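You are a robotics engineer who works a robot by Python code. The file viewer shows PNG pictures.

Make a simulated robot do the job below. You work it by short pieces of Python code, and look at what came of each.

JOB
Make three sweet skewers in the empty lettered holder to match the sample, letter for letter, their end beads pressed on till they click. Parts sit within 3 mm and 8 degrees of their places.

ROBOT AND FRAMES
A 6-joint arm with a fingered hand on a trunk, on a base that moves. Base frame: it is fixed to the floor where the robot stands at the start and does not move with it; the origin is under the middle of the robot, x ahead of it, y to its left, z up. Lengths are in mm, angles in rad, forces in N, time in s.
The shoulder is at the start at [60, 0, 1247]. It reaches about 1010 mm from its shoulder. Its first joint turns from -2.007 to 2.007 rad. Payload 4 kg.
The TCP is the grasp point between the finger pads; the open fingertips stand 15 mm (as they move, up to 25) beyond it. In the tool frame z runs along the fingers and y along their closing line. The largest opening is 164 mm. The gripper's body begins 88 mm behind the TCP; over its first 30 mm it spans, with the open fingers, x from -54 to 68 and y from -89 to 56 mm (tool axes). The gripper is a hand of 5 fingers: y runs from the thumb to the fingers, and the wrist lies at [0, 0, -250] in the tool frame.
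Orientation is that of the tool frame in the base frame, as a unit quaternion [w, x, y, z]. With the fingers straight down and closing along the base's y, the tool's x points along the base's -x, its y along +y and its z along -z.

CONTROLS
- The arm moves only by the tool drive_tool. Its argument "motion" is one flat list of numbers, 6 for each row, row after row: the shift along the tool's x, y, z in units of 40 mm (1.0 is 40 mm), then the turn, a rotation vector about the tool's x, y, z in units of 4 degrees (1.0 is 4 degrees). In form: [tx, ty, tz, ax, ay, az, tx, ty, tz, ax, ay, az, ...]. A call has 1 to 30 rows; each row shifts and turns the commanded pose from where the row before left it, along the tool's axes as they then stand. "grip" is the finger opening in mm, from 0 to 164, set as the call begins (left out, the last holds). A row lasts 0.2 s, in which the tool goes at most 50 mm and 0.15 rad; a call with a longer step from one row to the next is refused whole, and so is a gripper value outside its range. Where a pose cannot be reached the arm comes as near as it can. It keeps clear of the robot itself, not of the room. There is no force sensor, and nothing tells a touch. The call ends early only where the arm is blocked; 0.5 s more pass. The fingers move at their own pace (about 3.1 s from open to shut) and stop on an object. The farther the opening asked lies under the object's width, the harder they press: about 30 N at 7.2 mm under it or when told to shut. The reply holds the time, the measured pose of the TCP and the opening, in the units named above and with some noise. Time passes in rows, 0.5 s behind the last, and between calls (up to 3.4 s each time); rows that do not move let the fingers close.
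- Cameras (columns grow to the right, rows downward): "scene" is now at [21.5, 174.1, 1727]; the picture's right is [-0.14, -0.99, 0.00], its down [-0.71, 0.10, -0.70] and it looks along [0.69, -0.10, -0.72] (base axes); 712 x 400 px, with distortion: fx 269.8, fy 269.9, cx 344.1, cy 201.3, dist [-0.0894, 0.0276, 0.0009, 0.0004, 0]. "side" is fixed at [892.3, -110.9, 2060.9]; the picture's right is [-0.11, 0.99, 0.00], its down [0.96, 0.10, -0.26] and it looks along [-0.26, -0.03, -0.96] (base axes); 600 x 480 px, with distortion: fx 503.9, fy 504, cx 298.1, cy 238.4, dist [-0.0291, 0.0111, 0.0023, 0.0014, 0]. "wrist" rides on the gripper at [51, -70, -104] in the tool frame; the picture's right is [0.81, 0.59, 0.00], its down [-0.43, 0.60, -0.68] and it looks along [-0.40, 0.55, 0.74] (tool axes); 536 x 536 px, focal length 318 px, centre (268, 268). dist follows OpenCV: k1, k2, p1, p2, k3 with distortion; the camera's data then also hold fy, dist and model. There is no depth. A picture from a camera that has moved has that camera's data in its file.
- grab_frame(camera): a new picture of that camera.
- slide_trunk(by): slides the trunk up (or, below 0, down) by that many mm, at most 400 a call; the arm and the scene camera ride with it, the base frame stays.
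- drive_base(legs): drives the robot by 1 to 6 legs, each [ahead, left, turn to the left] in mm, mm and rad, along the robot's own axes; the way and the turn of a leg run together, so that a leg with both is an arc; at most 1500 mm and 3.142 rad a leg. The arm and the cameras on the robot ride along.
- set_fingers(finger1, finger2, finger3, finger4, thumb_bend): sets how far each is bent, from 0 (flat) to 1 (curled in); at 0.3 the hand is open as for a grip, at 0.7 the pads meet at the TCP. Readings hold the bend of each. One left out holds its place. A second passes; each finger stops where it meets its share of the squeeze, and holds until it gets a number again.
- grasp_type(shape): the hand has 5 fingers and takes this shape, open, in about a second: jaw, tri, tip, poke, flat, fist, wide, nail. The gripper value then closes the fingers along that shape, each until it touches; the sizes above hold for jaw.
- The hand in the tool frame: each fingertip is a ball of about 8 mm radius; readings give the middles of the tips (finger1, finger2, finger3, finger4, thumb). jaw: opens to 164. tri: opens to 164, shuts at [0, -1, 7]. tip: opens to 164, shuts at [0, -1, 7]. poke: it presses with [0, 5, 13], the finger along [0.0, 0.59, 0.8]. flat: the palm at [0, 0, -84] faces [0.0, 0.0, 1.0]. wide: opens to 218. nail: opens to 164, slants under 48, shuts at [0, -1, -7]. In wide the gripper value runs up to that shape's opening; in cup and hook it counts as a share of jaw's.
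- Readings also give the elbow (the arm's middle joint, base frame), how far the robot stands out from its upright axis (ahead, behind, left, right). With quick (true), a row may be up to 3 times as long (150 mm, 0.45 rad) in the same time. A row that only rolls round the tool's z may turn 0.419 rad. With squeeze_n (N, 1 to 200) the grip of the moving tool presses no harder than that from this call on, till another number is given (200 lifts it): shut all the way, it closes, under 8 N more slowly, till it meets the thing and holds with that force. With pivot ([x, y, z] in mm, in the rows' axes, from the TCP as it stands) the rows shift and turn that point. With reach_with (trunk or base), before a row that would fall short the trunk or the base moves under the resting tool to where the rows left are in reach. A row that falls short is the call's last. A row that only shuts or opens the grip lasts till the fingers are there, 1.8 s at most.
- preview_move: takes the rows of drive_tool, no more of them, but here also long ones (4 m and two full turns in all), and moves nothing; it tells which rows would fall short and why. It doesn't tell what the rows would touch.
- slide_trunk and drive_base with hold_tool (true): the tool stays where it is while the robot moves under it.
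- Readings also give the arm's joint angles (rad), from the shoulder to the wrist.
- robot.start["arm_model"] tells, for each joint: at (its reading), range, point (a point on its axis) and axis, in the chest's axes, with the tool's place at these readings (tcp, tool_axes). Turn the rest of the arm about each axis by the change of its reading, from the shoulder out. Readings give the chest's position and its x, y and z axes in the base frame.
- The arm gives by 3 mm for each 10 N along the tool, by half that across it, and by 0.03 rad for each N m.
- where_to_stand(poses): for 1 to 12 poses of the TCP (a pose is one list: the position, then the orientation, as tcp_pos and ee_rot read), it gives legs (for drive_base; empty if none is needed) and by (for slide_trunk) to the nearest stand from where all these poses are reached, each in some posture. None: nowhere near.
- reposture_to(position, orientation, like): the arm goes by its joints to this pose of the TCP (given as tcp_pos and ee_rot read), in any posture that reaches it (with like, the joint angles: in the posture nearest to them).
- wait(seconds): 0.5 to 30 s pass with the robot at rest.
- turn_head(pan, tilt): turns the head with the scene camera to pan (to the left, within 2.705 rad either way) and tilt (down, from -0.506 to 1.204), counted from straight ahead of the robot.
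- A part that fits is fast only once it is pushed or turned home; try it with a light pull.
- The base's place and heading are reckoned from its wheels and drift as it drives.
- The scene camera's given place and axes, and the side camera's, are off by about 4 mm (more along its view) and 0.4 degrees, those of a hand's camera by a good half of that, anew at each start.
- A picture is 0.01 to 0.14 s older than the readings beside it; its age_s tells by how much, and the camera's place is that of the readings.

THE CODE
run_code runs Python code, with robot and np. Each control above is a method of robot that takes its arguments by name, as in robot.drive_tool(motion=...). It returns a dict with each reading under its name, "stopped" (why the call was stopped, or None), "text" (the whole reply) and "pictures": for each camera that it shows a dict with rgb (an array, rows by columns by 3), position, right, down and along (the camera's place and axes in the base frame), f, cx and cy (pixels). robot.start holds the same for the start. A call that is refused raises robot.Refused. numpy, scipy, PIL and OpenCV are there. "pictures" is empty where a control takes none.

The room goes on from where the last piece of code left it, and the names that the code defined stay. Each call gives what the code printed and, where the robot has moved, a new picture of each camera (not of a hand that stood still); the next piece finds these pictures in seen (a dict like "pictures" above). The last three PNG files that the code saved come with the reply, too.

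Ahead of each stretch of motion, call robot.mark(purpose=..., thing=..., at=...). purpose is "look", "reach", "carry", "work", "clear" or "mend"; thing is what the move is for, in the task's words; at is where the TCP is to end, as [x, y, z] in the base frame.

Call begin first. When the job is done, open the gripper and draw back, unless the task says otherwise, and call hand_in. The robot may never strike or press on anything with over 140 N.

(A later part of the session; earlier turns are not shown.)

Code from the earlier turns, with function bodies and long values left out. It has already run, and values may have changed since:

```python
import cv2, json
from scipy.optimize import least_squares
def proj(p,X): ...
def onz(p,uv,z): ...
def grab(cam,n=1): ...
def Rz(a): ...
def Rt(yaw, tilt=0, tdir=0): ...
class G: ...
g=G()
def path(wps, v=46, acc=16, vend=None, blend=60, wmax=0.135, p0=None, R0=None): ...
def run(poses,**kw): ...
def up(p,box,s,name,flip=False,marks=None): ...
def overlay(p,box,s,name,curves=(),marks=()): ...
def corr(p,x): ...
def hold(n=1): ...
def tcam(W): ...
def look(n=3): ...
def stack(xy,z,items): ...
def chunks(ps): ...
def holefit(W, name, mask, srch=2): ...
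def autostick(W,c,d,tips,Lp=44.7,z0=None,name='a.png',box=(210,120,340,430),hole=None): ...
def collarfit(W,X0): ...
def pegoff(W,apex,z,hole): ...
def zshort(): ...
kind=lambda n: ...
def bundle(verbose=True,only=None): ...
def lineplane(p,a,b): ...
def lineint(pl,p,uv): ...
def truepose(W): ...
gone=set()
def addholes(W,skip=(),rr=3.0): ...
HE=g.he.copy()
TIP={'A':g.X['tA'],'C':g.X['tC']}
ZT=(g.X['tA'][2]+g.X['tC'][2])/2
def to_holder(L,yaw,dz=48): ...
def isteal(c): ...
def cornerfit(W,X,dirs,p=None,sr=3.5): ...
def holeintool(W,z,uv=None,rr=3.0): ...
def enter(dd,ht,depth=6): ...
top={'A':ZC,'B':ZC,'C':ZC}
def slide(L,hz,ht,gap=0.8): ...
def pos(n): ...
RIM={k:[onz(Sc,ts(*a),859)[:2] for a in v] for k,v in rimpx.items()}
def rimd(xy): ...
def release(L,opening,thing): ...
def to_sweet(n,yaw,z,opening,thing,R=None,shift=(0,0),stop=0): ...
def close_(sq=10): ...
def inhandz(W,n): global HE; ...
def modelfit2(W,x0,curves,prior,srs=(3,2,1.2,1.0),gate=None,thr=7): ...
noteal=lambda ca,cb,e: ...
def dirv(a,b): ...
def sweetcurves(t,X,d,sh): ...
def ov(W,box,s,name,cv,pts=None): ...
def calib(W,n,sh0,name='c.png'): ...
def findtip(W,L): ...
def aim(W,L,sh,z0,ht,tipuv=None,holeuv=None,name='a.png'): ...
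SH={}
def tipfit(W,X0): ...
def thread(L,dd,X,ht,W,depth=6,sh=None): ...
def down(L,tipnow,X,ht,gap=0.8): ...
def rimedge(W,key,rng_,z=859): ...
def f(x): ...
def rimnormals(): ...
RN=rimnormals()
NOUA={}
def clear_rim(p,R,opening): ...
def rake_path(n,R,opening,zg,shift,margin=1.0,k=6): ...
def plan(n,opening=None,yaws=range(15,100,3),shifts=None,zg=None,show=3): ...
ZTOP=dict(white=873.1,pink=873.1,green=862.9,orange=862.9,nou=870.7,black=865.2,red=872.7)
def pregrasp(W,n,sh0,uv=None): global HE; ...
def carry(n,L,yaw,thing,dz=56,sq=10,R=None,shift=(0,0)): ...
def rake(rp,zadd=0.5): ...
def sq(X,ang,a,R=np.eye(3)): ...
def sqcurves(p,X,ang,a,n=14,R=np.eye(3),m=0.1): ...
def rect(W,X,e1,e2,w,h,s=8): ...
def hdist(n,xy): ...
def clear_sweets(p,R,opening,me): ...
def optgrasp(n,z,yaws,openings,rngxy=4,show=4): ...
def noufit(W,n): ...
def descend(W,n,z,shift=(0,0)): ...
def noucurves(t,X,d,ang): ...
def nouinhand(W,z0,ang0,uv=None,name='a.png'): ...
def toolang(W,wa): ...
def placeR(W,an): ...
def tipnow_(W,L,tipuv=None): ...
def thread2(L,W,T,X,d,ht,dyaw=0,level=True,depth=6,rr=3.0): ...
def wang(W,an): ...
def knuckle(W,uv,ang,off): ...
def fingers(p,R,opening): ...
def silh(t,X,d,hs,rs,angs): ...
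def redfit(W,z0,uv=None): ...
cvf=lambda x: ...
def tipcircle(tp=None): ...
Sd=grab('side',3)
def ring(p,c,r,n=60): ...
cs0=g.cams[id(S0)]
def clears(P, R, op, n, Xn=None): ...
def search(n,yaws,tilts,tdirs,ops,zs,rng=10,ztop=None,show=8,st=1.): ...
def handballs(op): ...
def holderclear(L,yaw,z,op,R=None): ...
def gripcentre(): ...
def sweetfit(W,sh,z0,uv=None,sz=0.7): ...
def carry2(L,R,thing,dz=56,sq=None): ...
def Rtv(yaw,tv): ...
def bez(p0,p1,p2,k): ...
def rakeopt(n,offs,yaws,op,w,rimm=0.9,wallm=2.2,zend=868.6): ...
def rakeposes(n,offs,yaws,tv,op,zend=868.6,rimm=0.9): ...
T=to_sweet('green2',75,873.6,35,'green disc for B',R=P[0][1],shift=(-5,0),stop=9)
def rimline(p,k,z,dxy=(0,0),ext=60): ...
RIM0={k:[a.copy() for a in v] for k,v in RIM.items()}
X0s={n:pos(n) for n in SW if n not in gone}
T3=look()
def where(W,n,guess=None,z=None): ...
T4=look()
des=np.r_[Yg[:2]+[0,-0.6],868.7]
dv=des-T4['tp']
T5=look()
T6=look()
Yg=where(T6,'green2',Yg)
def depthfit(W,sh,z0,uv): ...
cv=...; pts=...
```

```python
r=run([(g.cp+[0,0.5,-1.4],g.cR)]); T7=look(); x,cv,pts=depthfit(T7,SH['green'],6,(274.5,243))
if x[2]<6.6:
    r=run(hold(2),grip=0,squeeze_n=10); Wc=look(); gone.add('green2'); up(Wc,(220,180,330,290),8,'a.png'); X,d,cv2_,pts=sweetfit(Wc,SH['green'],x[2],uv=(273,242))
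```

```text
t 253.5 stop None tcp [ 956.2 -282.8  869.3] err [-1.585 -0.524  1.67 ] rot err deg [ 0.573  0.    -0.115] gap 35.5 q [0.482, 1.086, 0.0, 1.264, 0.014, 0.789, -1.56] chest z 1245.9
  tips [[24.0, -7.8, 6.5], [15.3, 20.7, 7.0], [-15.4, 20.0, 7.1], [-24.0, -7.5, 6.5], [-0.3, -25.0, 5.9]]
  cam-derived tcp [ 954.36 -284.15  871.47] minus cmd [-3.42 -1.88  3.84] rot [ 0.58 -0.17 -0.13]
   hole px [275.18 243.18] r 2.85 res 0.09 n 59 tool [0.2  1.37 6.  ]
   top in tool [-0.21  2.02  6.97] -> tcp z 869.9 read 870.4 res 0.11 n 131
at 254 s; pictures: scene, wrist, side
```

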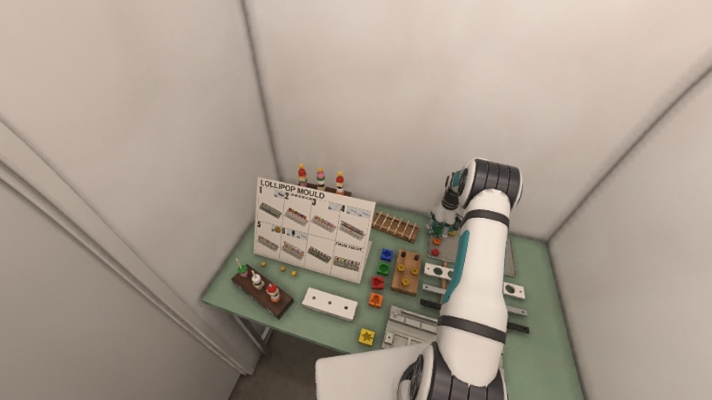

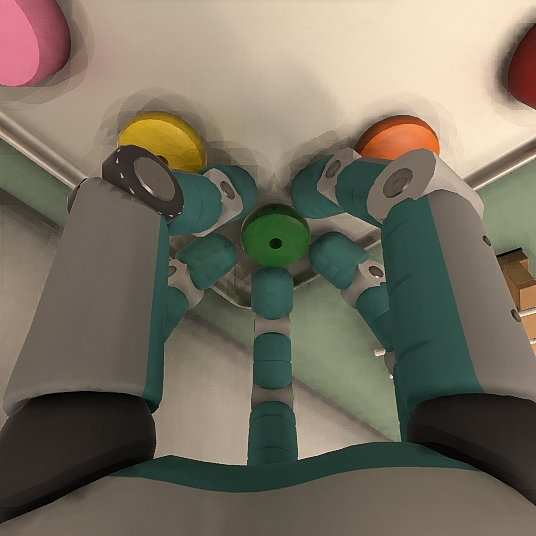

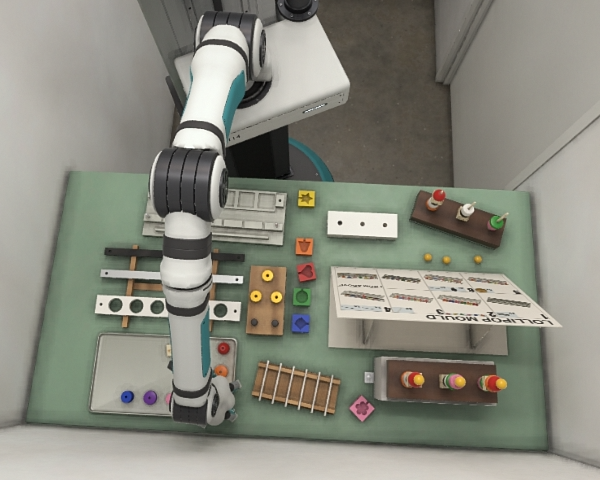

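```python
for e in g.log:
    if e[0][2]<873 and e[0][0]>800: print(round(e[2]['time'],1),e[0].round(1),np.round(e[2]['tcp_pos'],1),'dz %.1f'%(e[2]['tcp_pos'][2]-e[0][2]),'gap',e[2]['finger_gap'],'tipz',np.array(e[2]['fingertips'])[:,2].round(1))
p7=corr(T7,HE); tipsW=T7['tp']+np.array(g.r['fingertips'])@T7['tR'].T; print(tipsW.round(1)); print([rimd(q[:2]).round(1) for q in tipsW]); print(np.linalg.norm(tipsW[:,:2]-pos('yellow')[:2],axis=1).round(1))
overlay(T7,(90,80,450,340),3,'a.png',[rimline(p7,k,860) for k in 'fl']+[ring(p7,np.r_[pos('yellow')[:2],861.9],14.5),ring(p7,np.r_[pos('orange2')[:2],861.9],14.5)])
up(T5,(90,80,450,340),3,'b.png')
```

```text
59.8 [ 875.8 -324.6  869.4] [ 874.5 -325.1  868.5] dz -0.9 gap 42.9 tipz [5.7 5.9 5.3 5.7 5.7]
60.5 [ 875.8 -324.6  869.4] [ 874.7 -325.1  868.5] dz -0.9 gap 29.4 tipz [5.9 6.7 7.  6.2 6.3]
77.8 [ 909.5 -482.1  870.8] [ 907.3 -484.7  870. ] dz -0.8 gap 37.8 tipz [6.8 5.5 6.5 7.  7.4]
78.7 [ 909.5 -482.1  870.8] [ 907.7 -482.8  871.3] dz 0.5 gap 16.7 tipz [8.1 7.9 8.5 8.  7.5]
113.9 [ 905.3 -432.9  869.5] [ 903.8 -435.8  868.7] dz -0.8 gap 40.9 tipz [5.9 5.7 6.4 6.  6.1]
114.8 [ 905.2 -430.8  869.5] [ 904.  -432.   871.3] dz 1.8 gap 26.4 tipz [5.9 7.5 6.4 6.3 6.9]
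132.7 [ 871.1 -494.1  869.6] [ 869.6 -496.8  870.4] dz 0.8 gap 32.9 tipz [6.1 5.9 5.7 5.6 6.7]
133.6 [ 871.1 -494.1  869.6] [ 869.7 -495.5  871.3] dz 1.7 gap 18.0 tipz [8.3 7.1 7.  7.9 7. ]
190.1 [ 949.5 -524.8  870.1] [ 948.  -527.4  868.7] dz -1.4 gap 33.9 tipz [6.6 5.5 6.6 6.  6.7]
191.0 [ 949.5 -524.8  870.1] [ 948.4 -527.2  869.1] dz -1.0 gap 24.4 tipz [7.2 7.5 6.8 6.8 6.6]
210.3 [ 986.9 -516.5  870.6] [ 984.7 -518.5  870.8] dz 0.2 gap 34.9 tipz [-10.9   5.9   6.2 -11.5   6.4]
211.4 [ 986.4 -516.5  869.6] [ 983.9 -518.4  869.9] dz 0.3 gap 20.9 tipz [-10.9   7.1   6.7 -11.5   6.7]
252.7 [ 958.  -280.8  869. ] [ 955.5 -280.6  870.3] dz 1.3 gap 35.5 tipz [6.5 7.  6.7 6.5 6.8]
253.2 [ 957.8 -282.8  869. ] [ 956.1 -282.8  869.4] dz 0.4 gap 35.5 tipz [6.5 7.  6.7 6.5 5.9]
253.5 [ 957.8 -282.3  867.6] [ 956.2 -282.8  869.3] dz 1.7 gap 35.5 tipz [6.5 7.  7.1 6.5 5.9]
[[ 931.3 -291.2  863.8]
 [ 940.  -262.7  863.6]
 [ 970.7 -263.4  863.5]
 [ 979.3 -291.   863.8]
 [ 955.5 -308.4  864.2]]
[array([109.2,  68.8, 284.5,  40.7]), array([119.6,  58.4, 312.3,  12.9]), array([150.2,  27.8, 309.2,  15.6]), array([157.1,  20.9, 281.2,  43.7]), array([132.5,  45.6, 265.5,  59.5])]
[56.8 77.3 71.6 45.6 29.1]
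at 254 s; pictures: a.png, b.png
```

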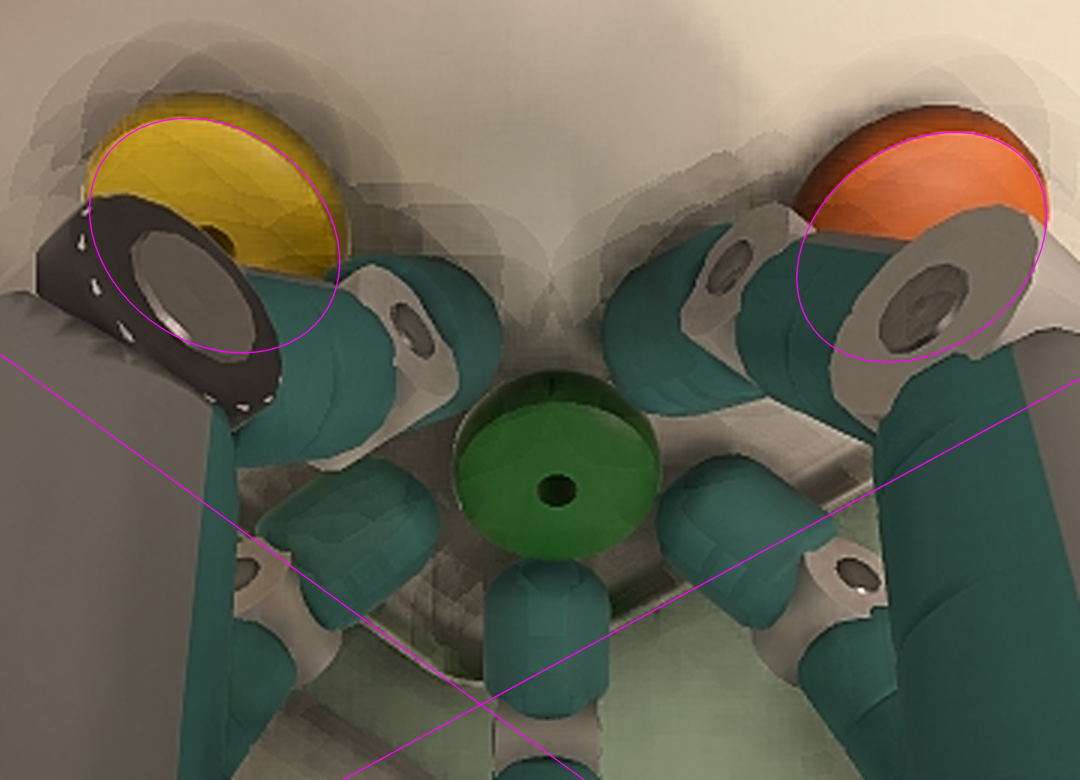

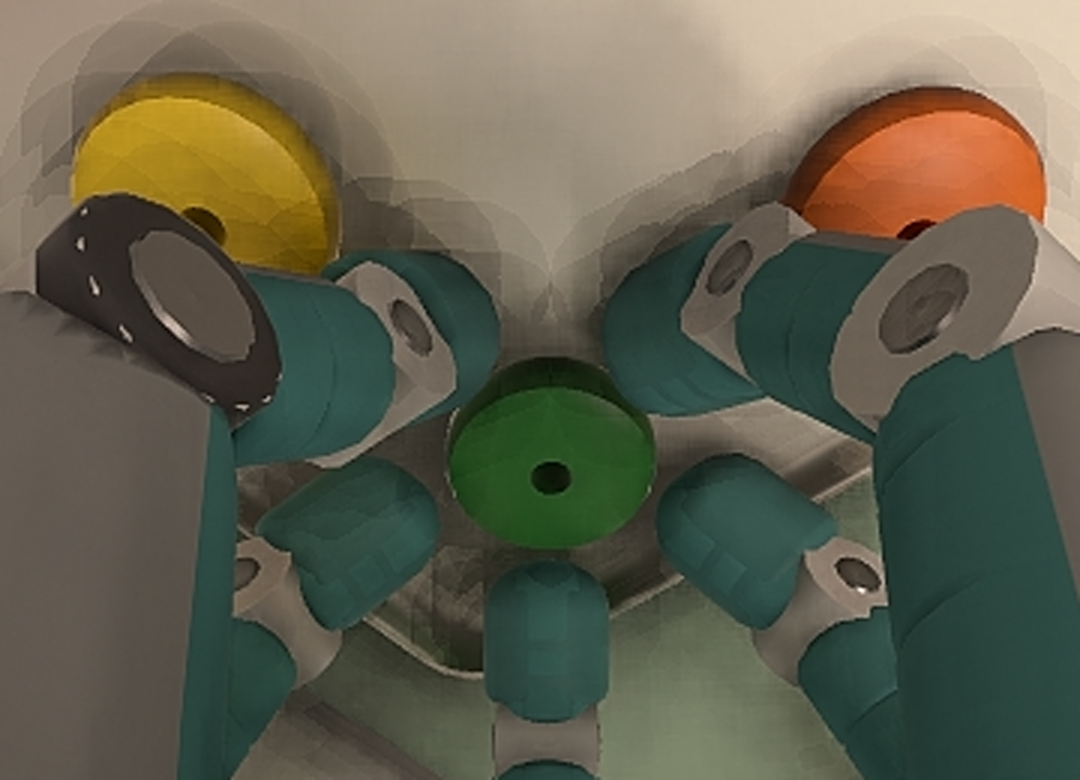

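```python
r=run([(g.cp+[0,0.8,2.3],g.cR)]+[(g.cp+[0,0.8,2.3],g.cR)]*2,grip=0,squeeze_n=10); Wc=look(); gone.add('green2')
X,d,cv2_,pts=sweetfit(Wc,SH['green'],7.2,uv=(273,241)); ov(Wc,(220,180,330,290),8,'a.png',cv2_,pts)
for y in (44,48,52): print(y,holderclear('B',y,973,42))
```

```text
t 254.6 stop None tcp [ 955.2 -282.   870.5] err [-2.585 -0.524  0.57 ] rot err deg [ 0.573  0.    -0.115] gap 24.8 q [0.48, 1.082, 0.0, 1.267, 0.012, 0.789, -1.557] chest z 1245.9
  tips [[20.3, -6.9, 6.1], [11.7, 16.3, 7.3], [-12.0, 15.5, 6.6], [-19.6, -6.4, 6.6], [-0.1, -21.5, 7.4]]
  cam-derived tcp [ 955.25 -281.87  871.41] minus cmd [-2.54 -0.4   1.48] rot [ 0.47 -0.15 -0.14]
   hole px [272.45 239.3 ] r 2.87 res 0.12 n 59 tool [-0.07 -0.26  7.2 ]
   sweet top [-0.29  0.06  7.71] tilt deg [ 0.1 -0.6] res 0.16 n 93 centre [ 0.1 -0.6  6.8]
44 {'A': 8.7, 'C': 15.3}
48 {'A': 9.9, 'C': 12.3}
52 {'A': 11.9, 'C': 9.5}
at 255 s; pictures: scene, wrist, side, a.png
```

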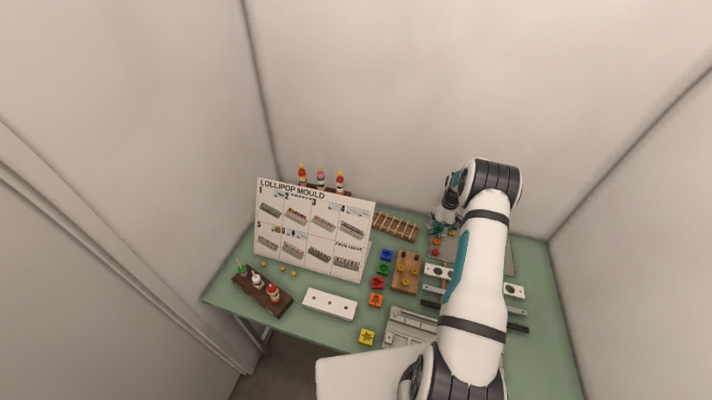

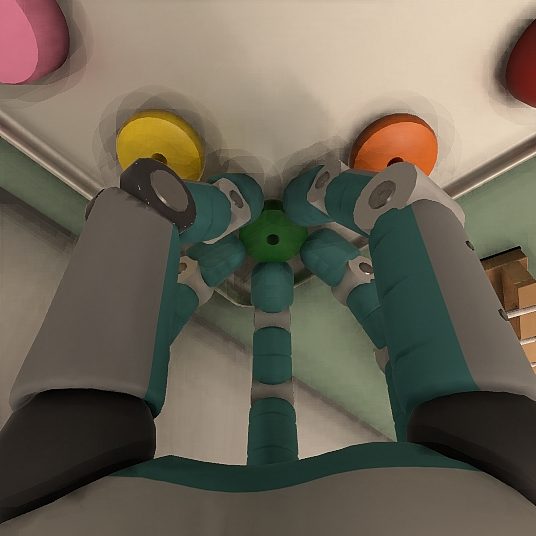

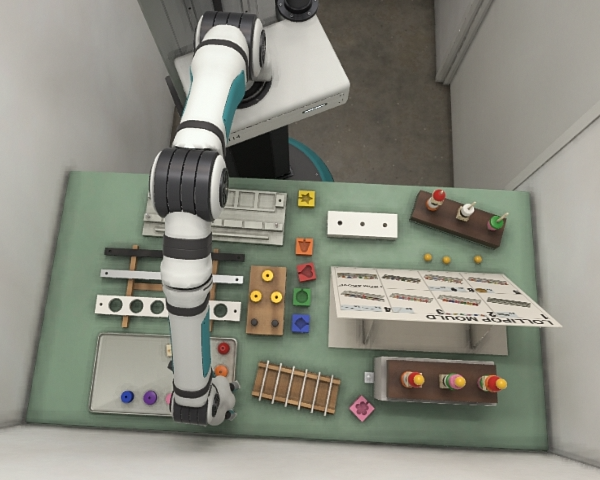

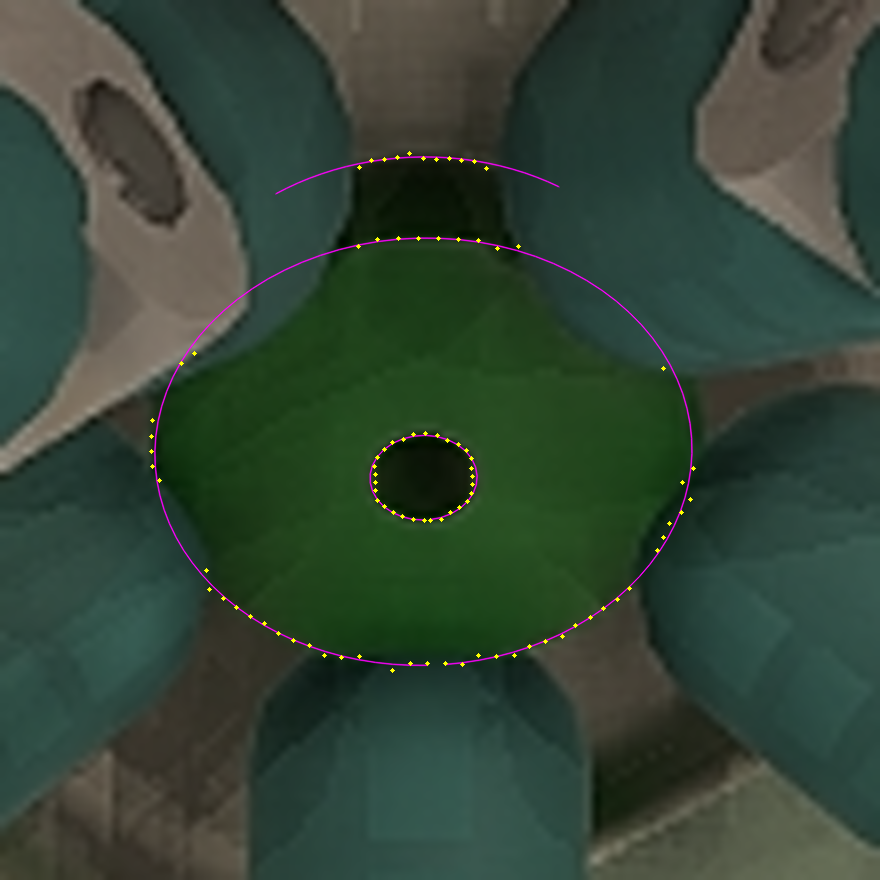

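```python
robot.mark(purpose='carry',thing='green disc onto stick B',at=[float(TIP['B'][0]),float(TIP['B'][1]),float(top['B']+18)])
r=run(path([(g.cp+[-1,0,22],None)],v=14,acc=11,vend=40)); Wl=look()
X,d,cv2_,pts=sweetfit(Wl,SH['green'],7.6,uv=(272.5,239.5)); ov(Wl,(220,180,330,290),8,'a.png',cv2_,pts)
```

```text
t 255.6 stop None tcp [ 955.5 -282.8  890.9] err [-1.285 -1.324 -1.03 ] rot err deg [ 0.573  0.    -0.115] gap 24.9 q [0.48, 1.038, 0.0, 1.29, 0.012, 0.81, -1.559] chest z 1245.8
  tips [[19.0, -6.6, 6.2], [11.7, 16.3, 7.3], [-12.1, 15.2, 5.6], [-19.8, -6.3, 6.1], [0.3, -19.2, 5.0]]
  cam-derived tcp [ 954.84 -282.04  891.43] minus cmd [-1.94 -0.56 -0.5 ] rot [ 0.46 -0.07 -0.09]
   hole px [272.38 239.03] r 2.88 res 0.14 n 59 tool [-0.18 -0.15  7.6 ]
   sweet top [-0.09 -0.32  7.36] tilt deg [ 0.4 -1.2] res 0.21 n 79 centre [-0.2 -0.1  6. ]
at 256 s; pictures: scene, wrist, side, a.png
```

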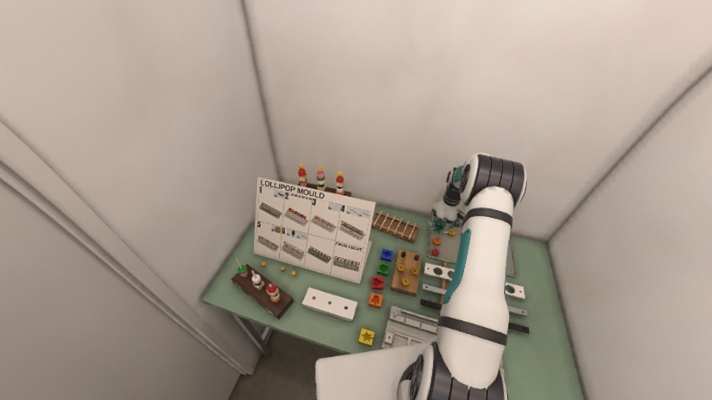

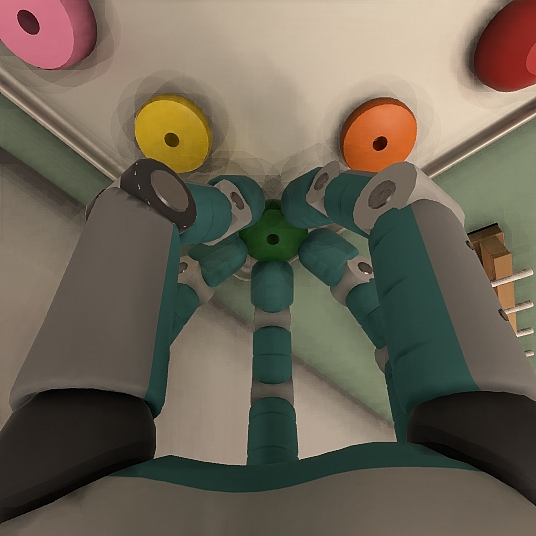

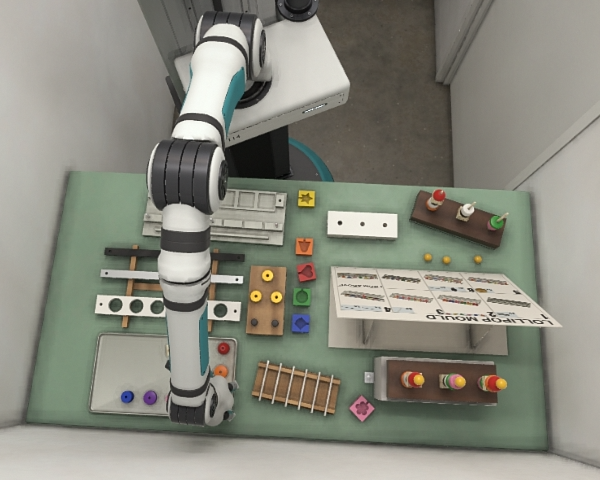

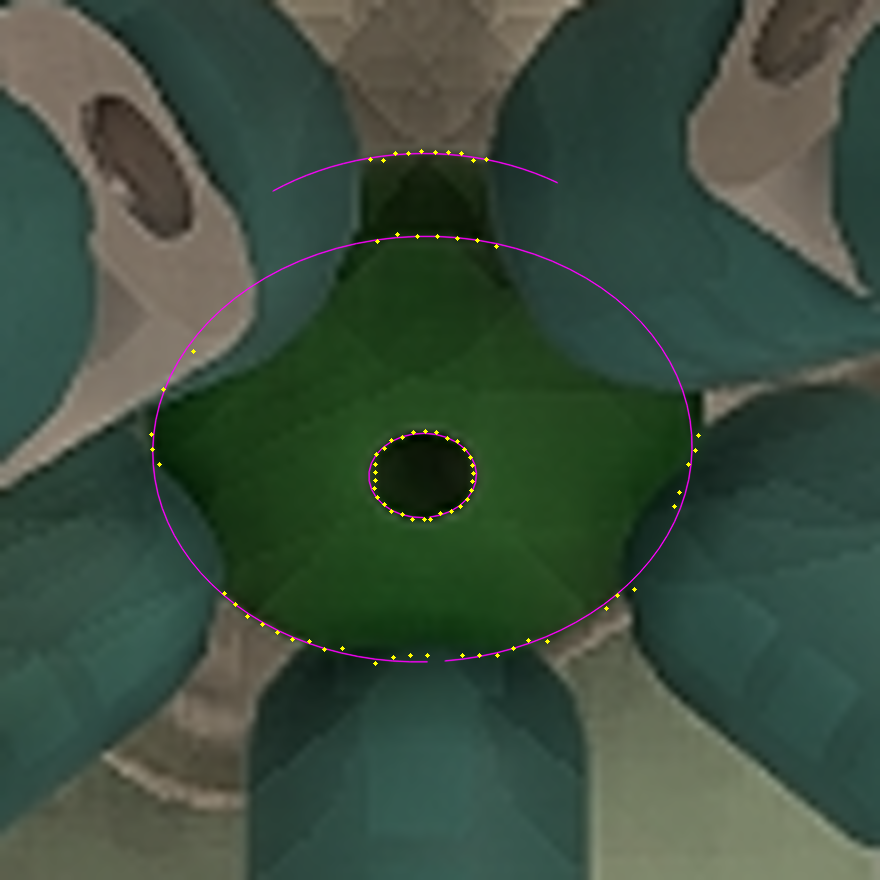

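```python
def carry3(L,R,dz=56):
    p=g.cp; T=TIP[L]+[1.0,0,0]; T[2]=ZT+dz+0.8
    ps=path([(np.r_[p[:2]+[-15,5],950],None,45),((700,-210,1015),None,110),((545,-40,T[2]),None,110),(T,R)],v=48,acc=11,vend=14)
    r=run(ps); return look()
Hh=carry3('B',Rt(50),dz=56)
Tt,cv1=tipnow_(Hh,'B'); X,d,cv2_,pts=sweetfit(Hh,SH['green'],7.4,uv=(272.4,239.2))
print((Tt-(Hh['tp']+Hh['tR']@(X+10*d))).round(2),Tt); ov(Hh,(220,160,330,300),8,'a.png',cv1+cv2_,pts)
```

```text
t 260.8 stop None tcp [ 476.7  245.6 1054.6] err [ 0.089  0.513 -0.354] rot err deg [ 0.284 -0.225 -0.133] gap 24.7 q [-0.771, 0.56, 0.0, 1.672, -0.002, 0.902, 0.398] chest z 1247.3
  tips [[19.0, -6.6, 6.2], [11.7, 16.3, 7.3], [-11.2, 15.7, 6.8], [-19.8, -6.3, 6.1], [0.3, -19.2, 5.0]]
  cam-derived tcp [ 475.27  244.26 1056.09] minus cmd [-1.34 -0.83  1.13] rot [ 0.24 -0.2   0.09]
   tip px [271.53 183.14] shift from guess [-0.22  0.24 -0.14  0.01] res 0.10 n 36/36
   hole px [272.67 240.19] r 2.88 res 0.07 n 59 tool [-0.36  0.31  7.4 ]
   sweet top [-0.17  0.05  7.06] tilt deg [ 1.  -2.6] res 0.12 n 73 centre [-0.  -0.   6.3]
[  0.02   0.13 -39.74] [475.81  244.838 998.55 ]
at 261 s; pictures: scene, wrist, side, a.png
```

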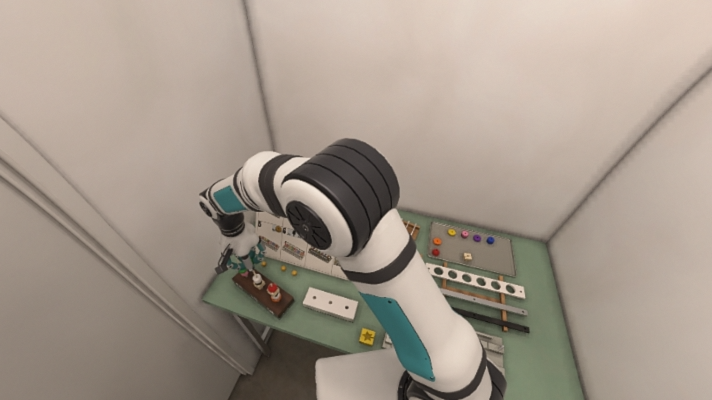

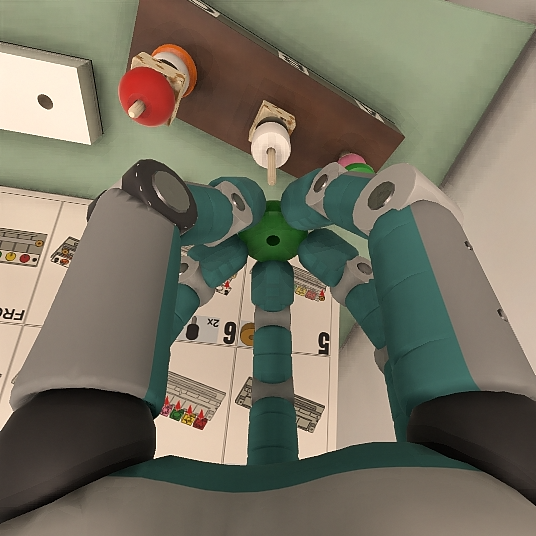

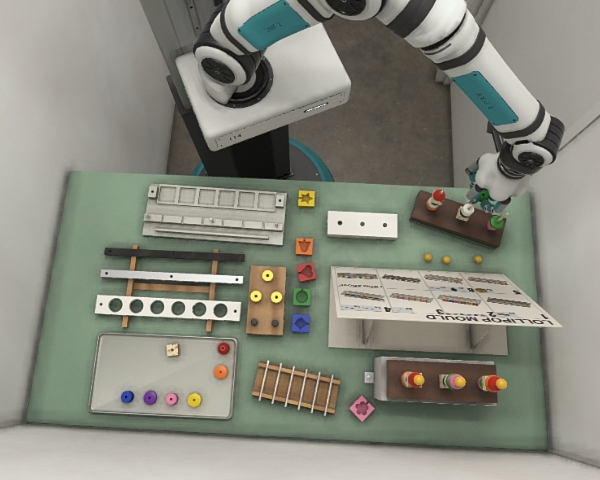

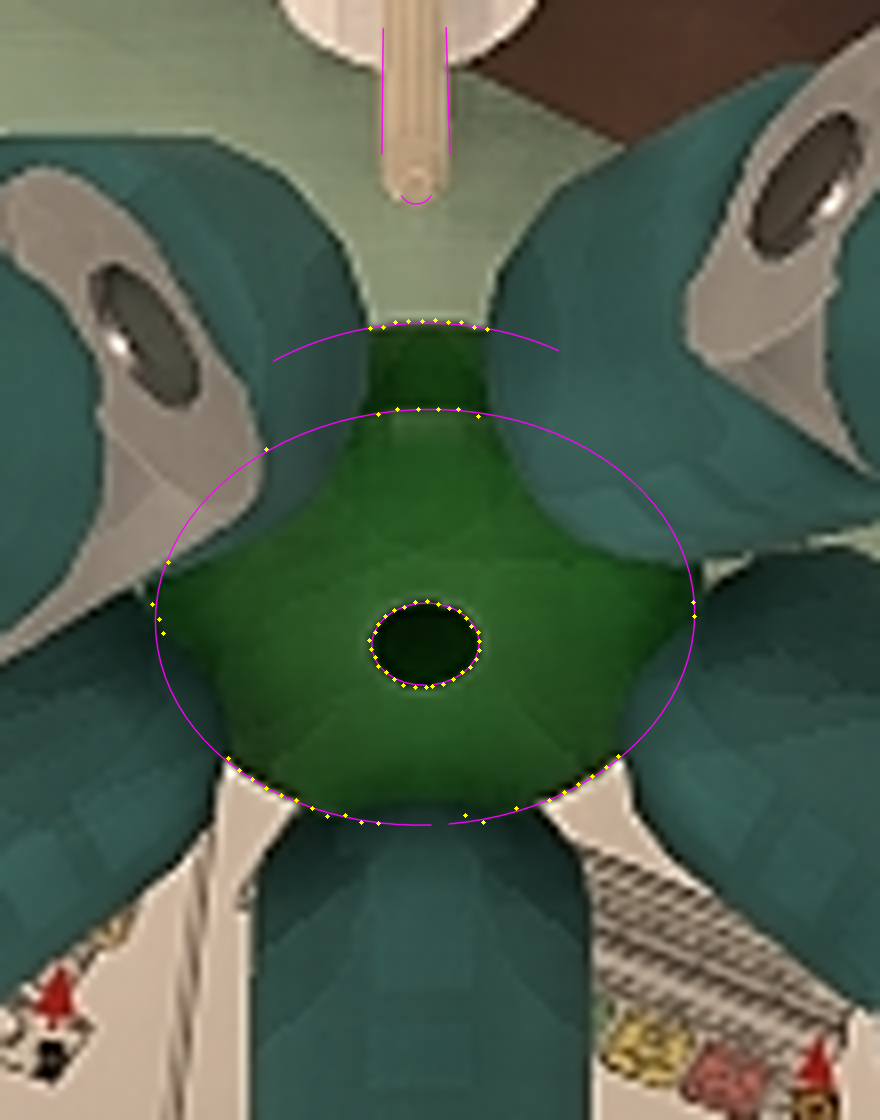

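```python
Sn=grab('side',5)
Wd=thread2('B',Hh,Tt,X,d,10,level=False,rr=2.9); print(top)
def sidehole(S,n,guess):
    z=ZTOP[kind(n)]; u0=proj(cs0,np.r_[guess[:2],z]); im=S['rgb'].astype(np.float32).sum(2); j,i=np.round(u0).astype(int)
    sub=cv2.GaussianBlur(im,(0,0),0.7)[i-2:i+3,j-2:j+3]; a,b=np.unravel_index(sub.argmin(),sub.shape); i+=a-2; j+=b-2
    w=im[i-2:i+3,j-2:j+3]; w=np.maximum(np.median(np.r_[w[0],w[-1],w[:,0],w[:,-1]])*0.9-w,0); yy,xx=np.mgrid[-2:3,-2:3]
    return onz(cs0,(j+(w*xx).sum()/w.sum(),i+(w*yy).sum()/w.sum()),z)
A_=[];B_=[]
for n in ['blue','purple','pink2','yellow','orange2','red1','nou1']:
    a=sidehole(Sd,n,X0s[n]); b=sidehole(Sn,n,X0s[n]+[-2.5,-9.5,0]); print(n,(b-a)[:2].round(1)); A_.append(a[:2]); B_.append(b[:2])
A_=np.array(A_);B_=np.array(B_); c0=A_.mean(0)
s=least_squares(lambda x:((A_-c0)@Rz(x[2])[:2,:2].T+c0+x[:2]-B_).ravel(),[0,0,0],loss='soft_l1',f_scale=0.5); print(s.x[:2],np.degrees(s.x[2]),np.abs(s.fun).max()); trayT=lambda p:(p[:2]-c0)@Rz(s.x[2])[:2,:2].T+c0+s.x[:2]
for n in ['yellow','orange2','pink2']: print(n,trayT(X0s[n]).round(1),where(Wl,n).round(1))
```

```text
mouth -> tip [  0.02   0.13 -39.74]
t 262.2 stop None tcp [ 475.7  244.5 1008.6] err [-0.928 -0.717 -0.609] rot err deg [ 0.176 -0.186 -0.133] gap 24.7 q [-0.771, 0.634, 0.0, 1.682, -0.002, 0.819, 0.398] chest z 1247.3
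  tips [[19.0, -6.6, 6.2], [11.7, 16.3, 7.3], [-11.2, 15.7, 6.8], [-19.8, -6.3, 6.1], [0.3, -19.2, 5.0]]
  cam-derived tcp [ 475.5   244.33 1010.82] minus cmd [-1.12 -0.89  1.61] rot [ 0.14 -0.32  0.05]
   hole px [272.59 239.97] r 2.86 res 0.10 n 59 tool [-0.16 -0.02  7.06]
   short by 0.5, sweet shifted 0.1
t 263.4 stop None tcp [475.3 244.3 973.4] err [-1.237 -1.126 -0.157] rot err deg [ 0.176 -0.186 -0.133] gap 24.7 q [-0.773, 0.698, 0.0, 1.681, -0.002, 0.756, 0.4] chest z 1247.3
  tips [[19.0, -6.6, 6.2], [11.7, 16.3, 7.3], [-11.2, 15.7, 6.8], [-19.8, -6.3, 6.1], [0.3, -19.2, 5.0]]
  cam-derived tcp [476.03 245.7  975.42] minus cmd [-0.51  0.28  1.86] rot [ 0.18 -0.17  0.06]
   seated; short by 0.9
{'A': 934.9, 'B': 964.9, 'C': 984.9}
blue [-1.1 -9.3]
purple [-1.5 -8.3]
pink2 [-1.7 -9.1]
yellow [-2.2 -9.2]
orange2 [-2.8 -9.8]
red1 [-3.4 -9.8]
nou1 [-1.6 -9.9]
[-2.032 -9.38 ] 0.496846557051008 0.6767104653051206
   efit [171.34 139.63] r 2.90 res 0.08 n 59
    yellow [ 968.  -334.5  862.9] moved [0.6 0.4]
yellow [ 968.2 -334.9] [ 968.  -334.5  862.9]
   efit [379.55 143.23] r 2.91 res 0.11 n 59
    orange2 [ 900.6 -283.6  862.9] moved [0.4 0.5]
orange2 [ 900.3 -284.2] [ 900.6 -283.6  862.9]
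   efit [28.   22.04] r 2.91 res 0.11 n 59
    pink2 [ 971.4 -384.8  873.1] moved [1.1 0.9]
pink2 [ 971.3 -385.3] [ 971.4 -384.8  873.1]
at 263 s; pictures: scene, wrist, side, b.png
```

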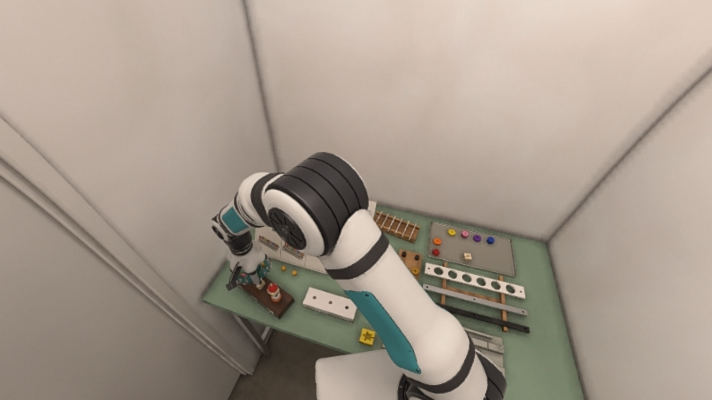

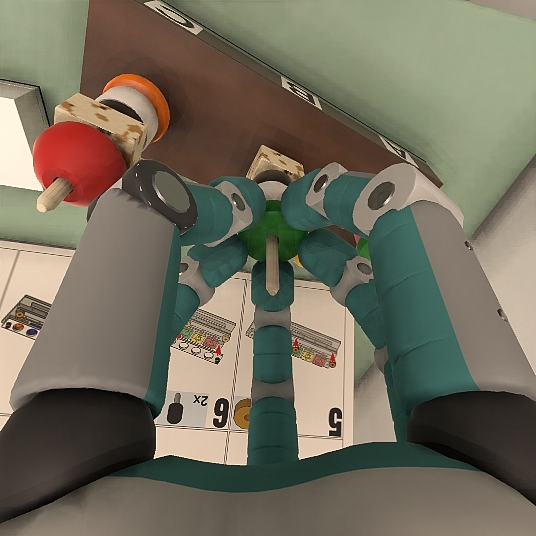

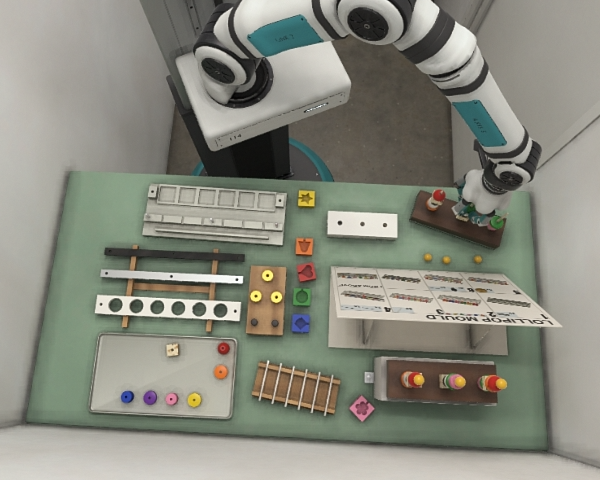

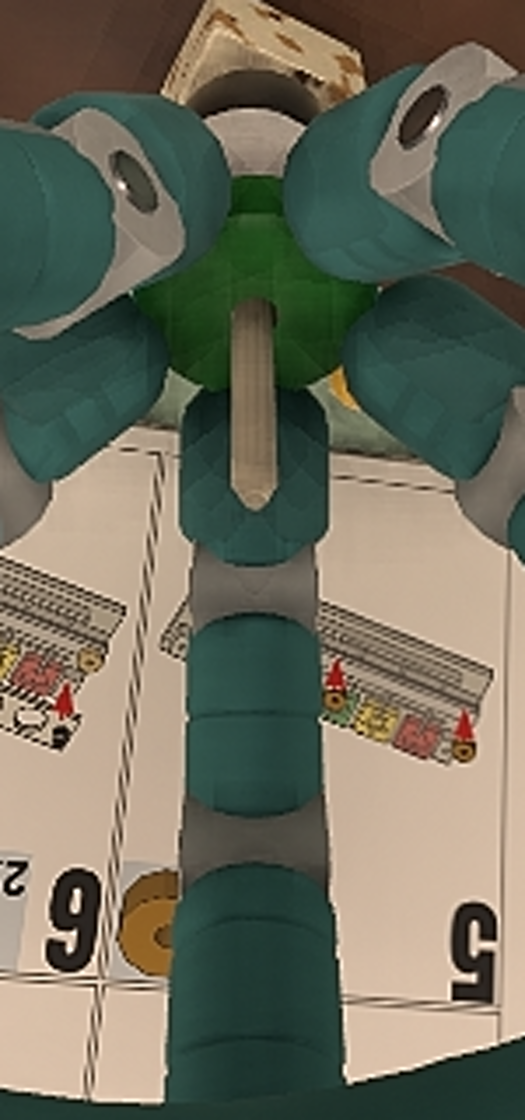

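```python
for n in X0s:
    if n not in gone: g.X[n]=np.r_[trayT(X0s[n]),X0s[n][2]]
Rr=Rz(s.x[2])[:2,:2]; RN0=dict(RN)
for k in RIM: RIM[k]=[trayT(a) for a in RIM0[k]]; RN[k]=Rr@RN0[k]
NOUA['nou1']+=0.5; RIMZ=860.0
def handballs(op):
    r=op/2+8; C=[];Rr=[]
    for k,a in enumerate(np.radians([72,144,216,288,0])):
        u=np.array([np.sin(a),-np.cos(a),0])
        seg=[(r,8.2,8.6),(r+7.5,-1.5,9.5),(r+15.5,-9.5,9.8),(r+30,-42,11),(45,-90,11.5)]
        if g.shape=='tri' and k in (0,3): seg=[(117,-12,9),(112,-22,10),(105,-34,10),(85,-58,11),(45,-90,11.5)]
        for rr,z,rad in seg: C.append(u*rr+[0,0,z]); Rr.append(rad)
    C+=[np.array([0,0,-250.]),np.array([51,-70,-104.]),np.array([0,44,-100.])]; Rr+=[56,25,12]
    return np.array(C),np.array(Rr)
def pregrasp2(W,n):
    Y=where(W,n); g.X[n]=Y; h=W['tR'].T@(Y-W['tp']); print('   in tool',h.round(1),'tcp-cmd',(W['tp']-g.cp).round(1)); return h
def descend2(W,n,z,shift=(0,0),R=None):
    dv=np.r_[g.X[n][:2]+shift,z]-W['tp']; dv[2]=z+0.5-g.cp[2]; tp=g.cp+dv
    r=run(path([(np.r_[tp[:2],g.cp[2]-4],R,4),(tp,R)],v=12,acc=8,vend=6)); return look()
def show(n,yaw,z,op,D=(0,0),tv=(0,0)):
    R=Rtv(yaw,tv); print(n,yaw,z,op,D,{a:b[0].round(1).tolist() for a,b in clears(np.r_[pos(n)[:2]+D,z][None],R,op,n).items() if a!='zb'})
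print(rimd(pos('pink2')[:2]))
for y in (39,51,63,75,81): show('pink2',y,872.8,35)
```

```text
[142.759  35.42  187.384 137.568]
pink2 39 872.8 35 (0, 0) {'me': 5.0, 'nb': 4.0, 'rim': 0.1, 'wall': 0.3, 'floor': 3.0}
pink2 51 872.8 35 (0, 0) {'me': 5.0, 'nb': 1.9, 'rim': 0.5, 'wall': 1.6, 'floor': 3.0}
pink2 63 872.8 35 (0, 0) {'me': 5.0, 'nb': 1.8, 'rim': 1.9, 'wall': 5.2, 'floor': 3.0}
pink2 75 872.8 35 (0, 0) {'me': 5.0, 'nb': 3.7, 'rim': 4.3, 'wall': 10.8, 'floor': 3.0}
pink2 81 872.8 35 (0, 0) {'me': 5.0, 'nb': 3.3, 'rim': 3.3, 'wall': 7.7, 'floor': 3.0}
at 263 s; pictures: none, as the robot has not moved
```

```python
Wr=release('B',40,'green disc on B')
T=to_sweet('pink2',76,873.3,35,'pink sweet for B')
h=pregrasp2(T,'pink2')
up(T,(170,130,380,340),4,'a.png'); up(Wr,(100,20,420,300),3,'b.png')
```

```text
t 265.7 stop None tcp [ 476.3  246.8 1035.2] err [-0.237  1.374  1.2  ] rot err deg [ 0.176 -0.186 -0.133] gap 40.1 q [-0.771, 0.595, 0.0, 1.674, -0.002, 0.866, 0.398] chest z 1247.2
  tips [[25.8, -7.9, 5.9], [16.8, 23.4, 6.8], [-17.2, 22.7, 6.9], [-26.4, -8.4, 6.2], [0.3, -27.5, 7.1]]
  cam-derived tcp [ 477.08  246.17 1034.91] minus cmd [0.54 0.75 0.91] rot [ 0.21 -0.16  0.15]
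t 271.7 stop None tcp [ 970.7 -384.9  874. ] err [-2.231 -1.056  0.3  ] rot err deg [ 0.242  0.086 -0.136] gap 34.2 q [0.632, 1.133, 0.0, 1.154, 0.005, 0.857, -1.459] chest z 1247.0
  tips [[23.5, -8.2, 7.6], [14.7, 21.6, 7.2], [-14.3, 20.8, 6.2], [-24.1, -7.6, 7.1], [0.0, -26.0, 7.0]]
  cam-derived tcp [ 970.39 -385.78  874.4 ] minus cmd [-2.54 -1.94  0.7 ] rot [ 0.2   0.17 -0.19]
   efit [270.71 250.1 ] r 2.96 res 0.10 n 59
    pink2 [ 971.8 -385.6  873.1] moved [ 0.5 -0.2]
   in tool [-1.3  0.1  1.1] tcp-cmd [-2.4 -1.5  0.5]
at 272 s; pictures: scene, wrist, side, a.png, b.png
```

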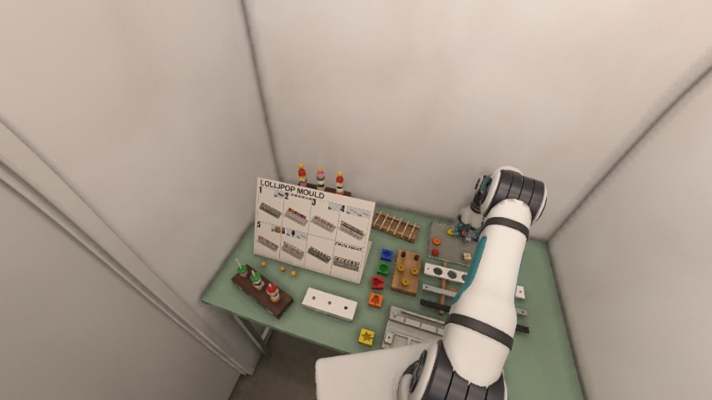

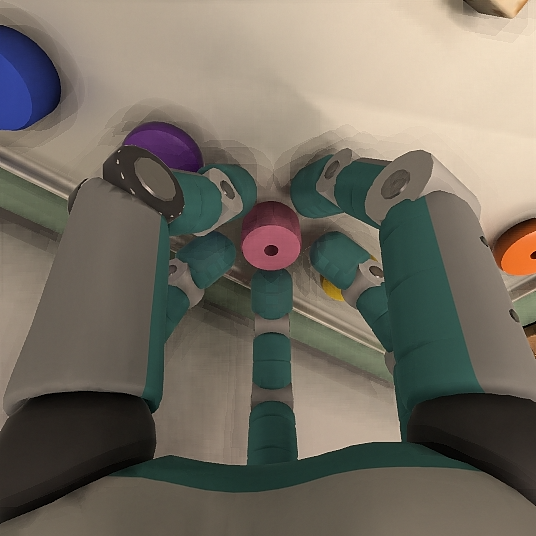

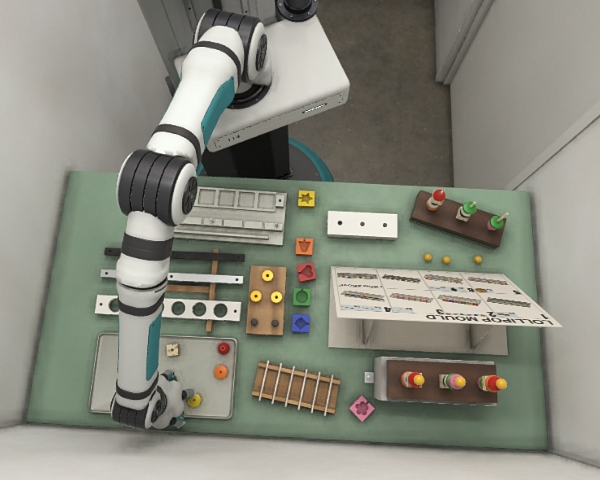

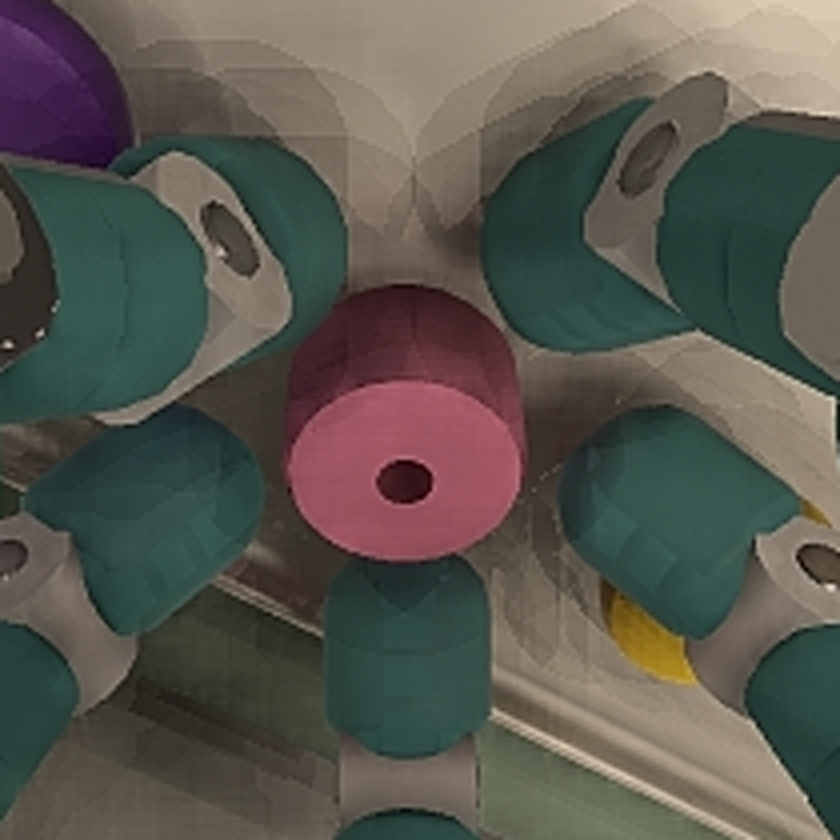

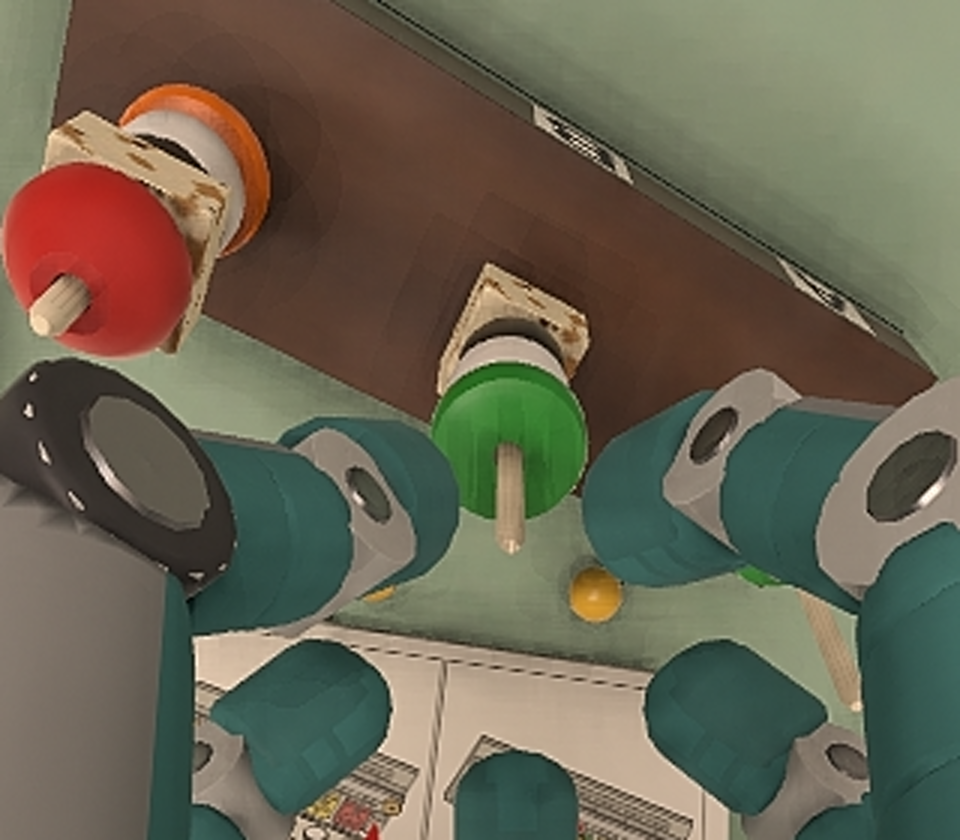

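```python
Hh=carry('pink2','B',52,'pink sweet onto stick B',dz=59)
Tt,cv1=tipnow_(Hh,'B'); X,d,cv2_,pts=sweetfit(Hh,SH['pink'],0.7)
print((Tt-(Hh['tp']+Hh['tR']@(X+20*d))).round(2),Tt); ov(Hh,(220,160,330,300),8,'a.png',cv1+cv2_,pts)
```

```text
t 273.0 stop None tcp [ 970.6 -384.6  874.1] err [-2.331 -0.756  0.4  ] rot err deg [ 0.242  0.086 -0.136] gap 21.8 q [0.632, 1.133, 0.0, 1.154, 0.005, 0.857, -1.459] chest z 1247.0
  tips [[17.3, -4.8, 6.9], [10.8, 15.1, 6.2], [-11.0, 14.9, 6.4], [-17.1, -5.2, 5.6], [0.0, -17.5, 5.0]]
  cam-derived tcp [ 970.28 -385.57  874.5 ] minus cmd [-2.65 -1.73  0.8 ] rot [ 0.21  0.18 -0.19]
t 278.8 stop None tcp [ 474.4  243.6 1059.2] err [-2.211 -1.487  1.246] rot err deg [0.291 0.142 0.188] gap 21.7 q [-0.771, 0.555, 0.0, 1.672, 0.003, 0.909, 0.358] chest z 1247.4
  tips [[17.3, -4.4, 5.8], [10.2, 14.9, 6.3], [-11.0, 14.9, 6.4], [-17.1, -5.2, 5.6], [0.0, -17.5, 5.0]]
  cam-derived tcp [ 475.28  244.52 1057.68] minus cmd [-1.33 -0.56 -0.28] rot [ 0.11 -0.02  0.23]
   tip px [272.24 182.46] shift from guess [-0.    0.14  0.04 -0.  ] res 0.08 n 36/36
   hole px [272.24 251.08] r 2.94 res 0.09 n 59 tool [-0.87  0.62  0.7 ]
   sweet top [-0.73  0.41  0.42] tilt deg [0.6 0.2] res 0.10 n 128 centre [-0.1  0.5  5.8]
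[ -0.09   0.43 -39.44] [475.434 244.646 998.583]
at 279 s; pictures: scene, wrist, side, a.png
```

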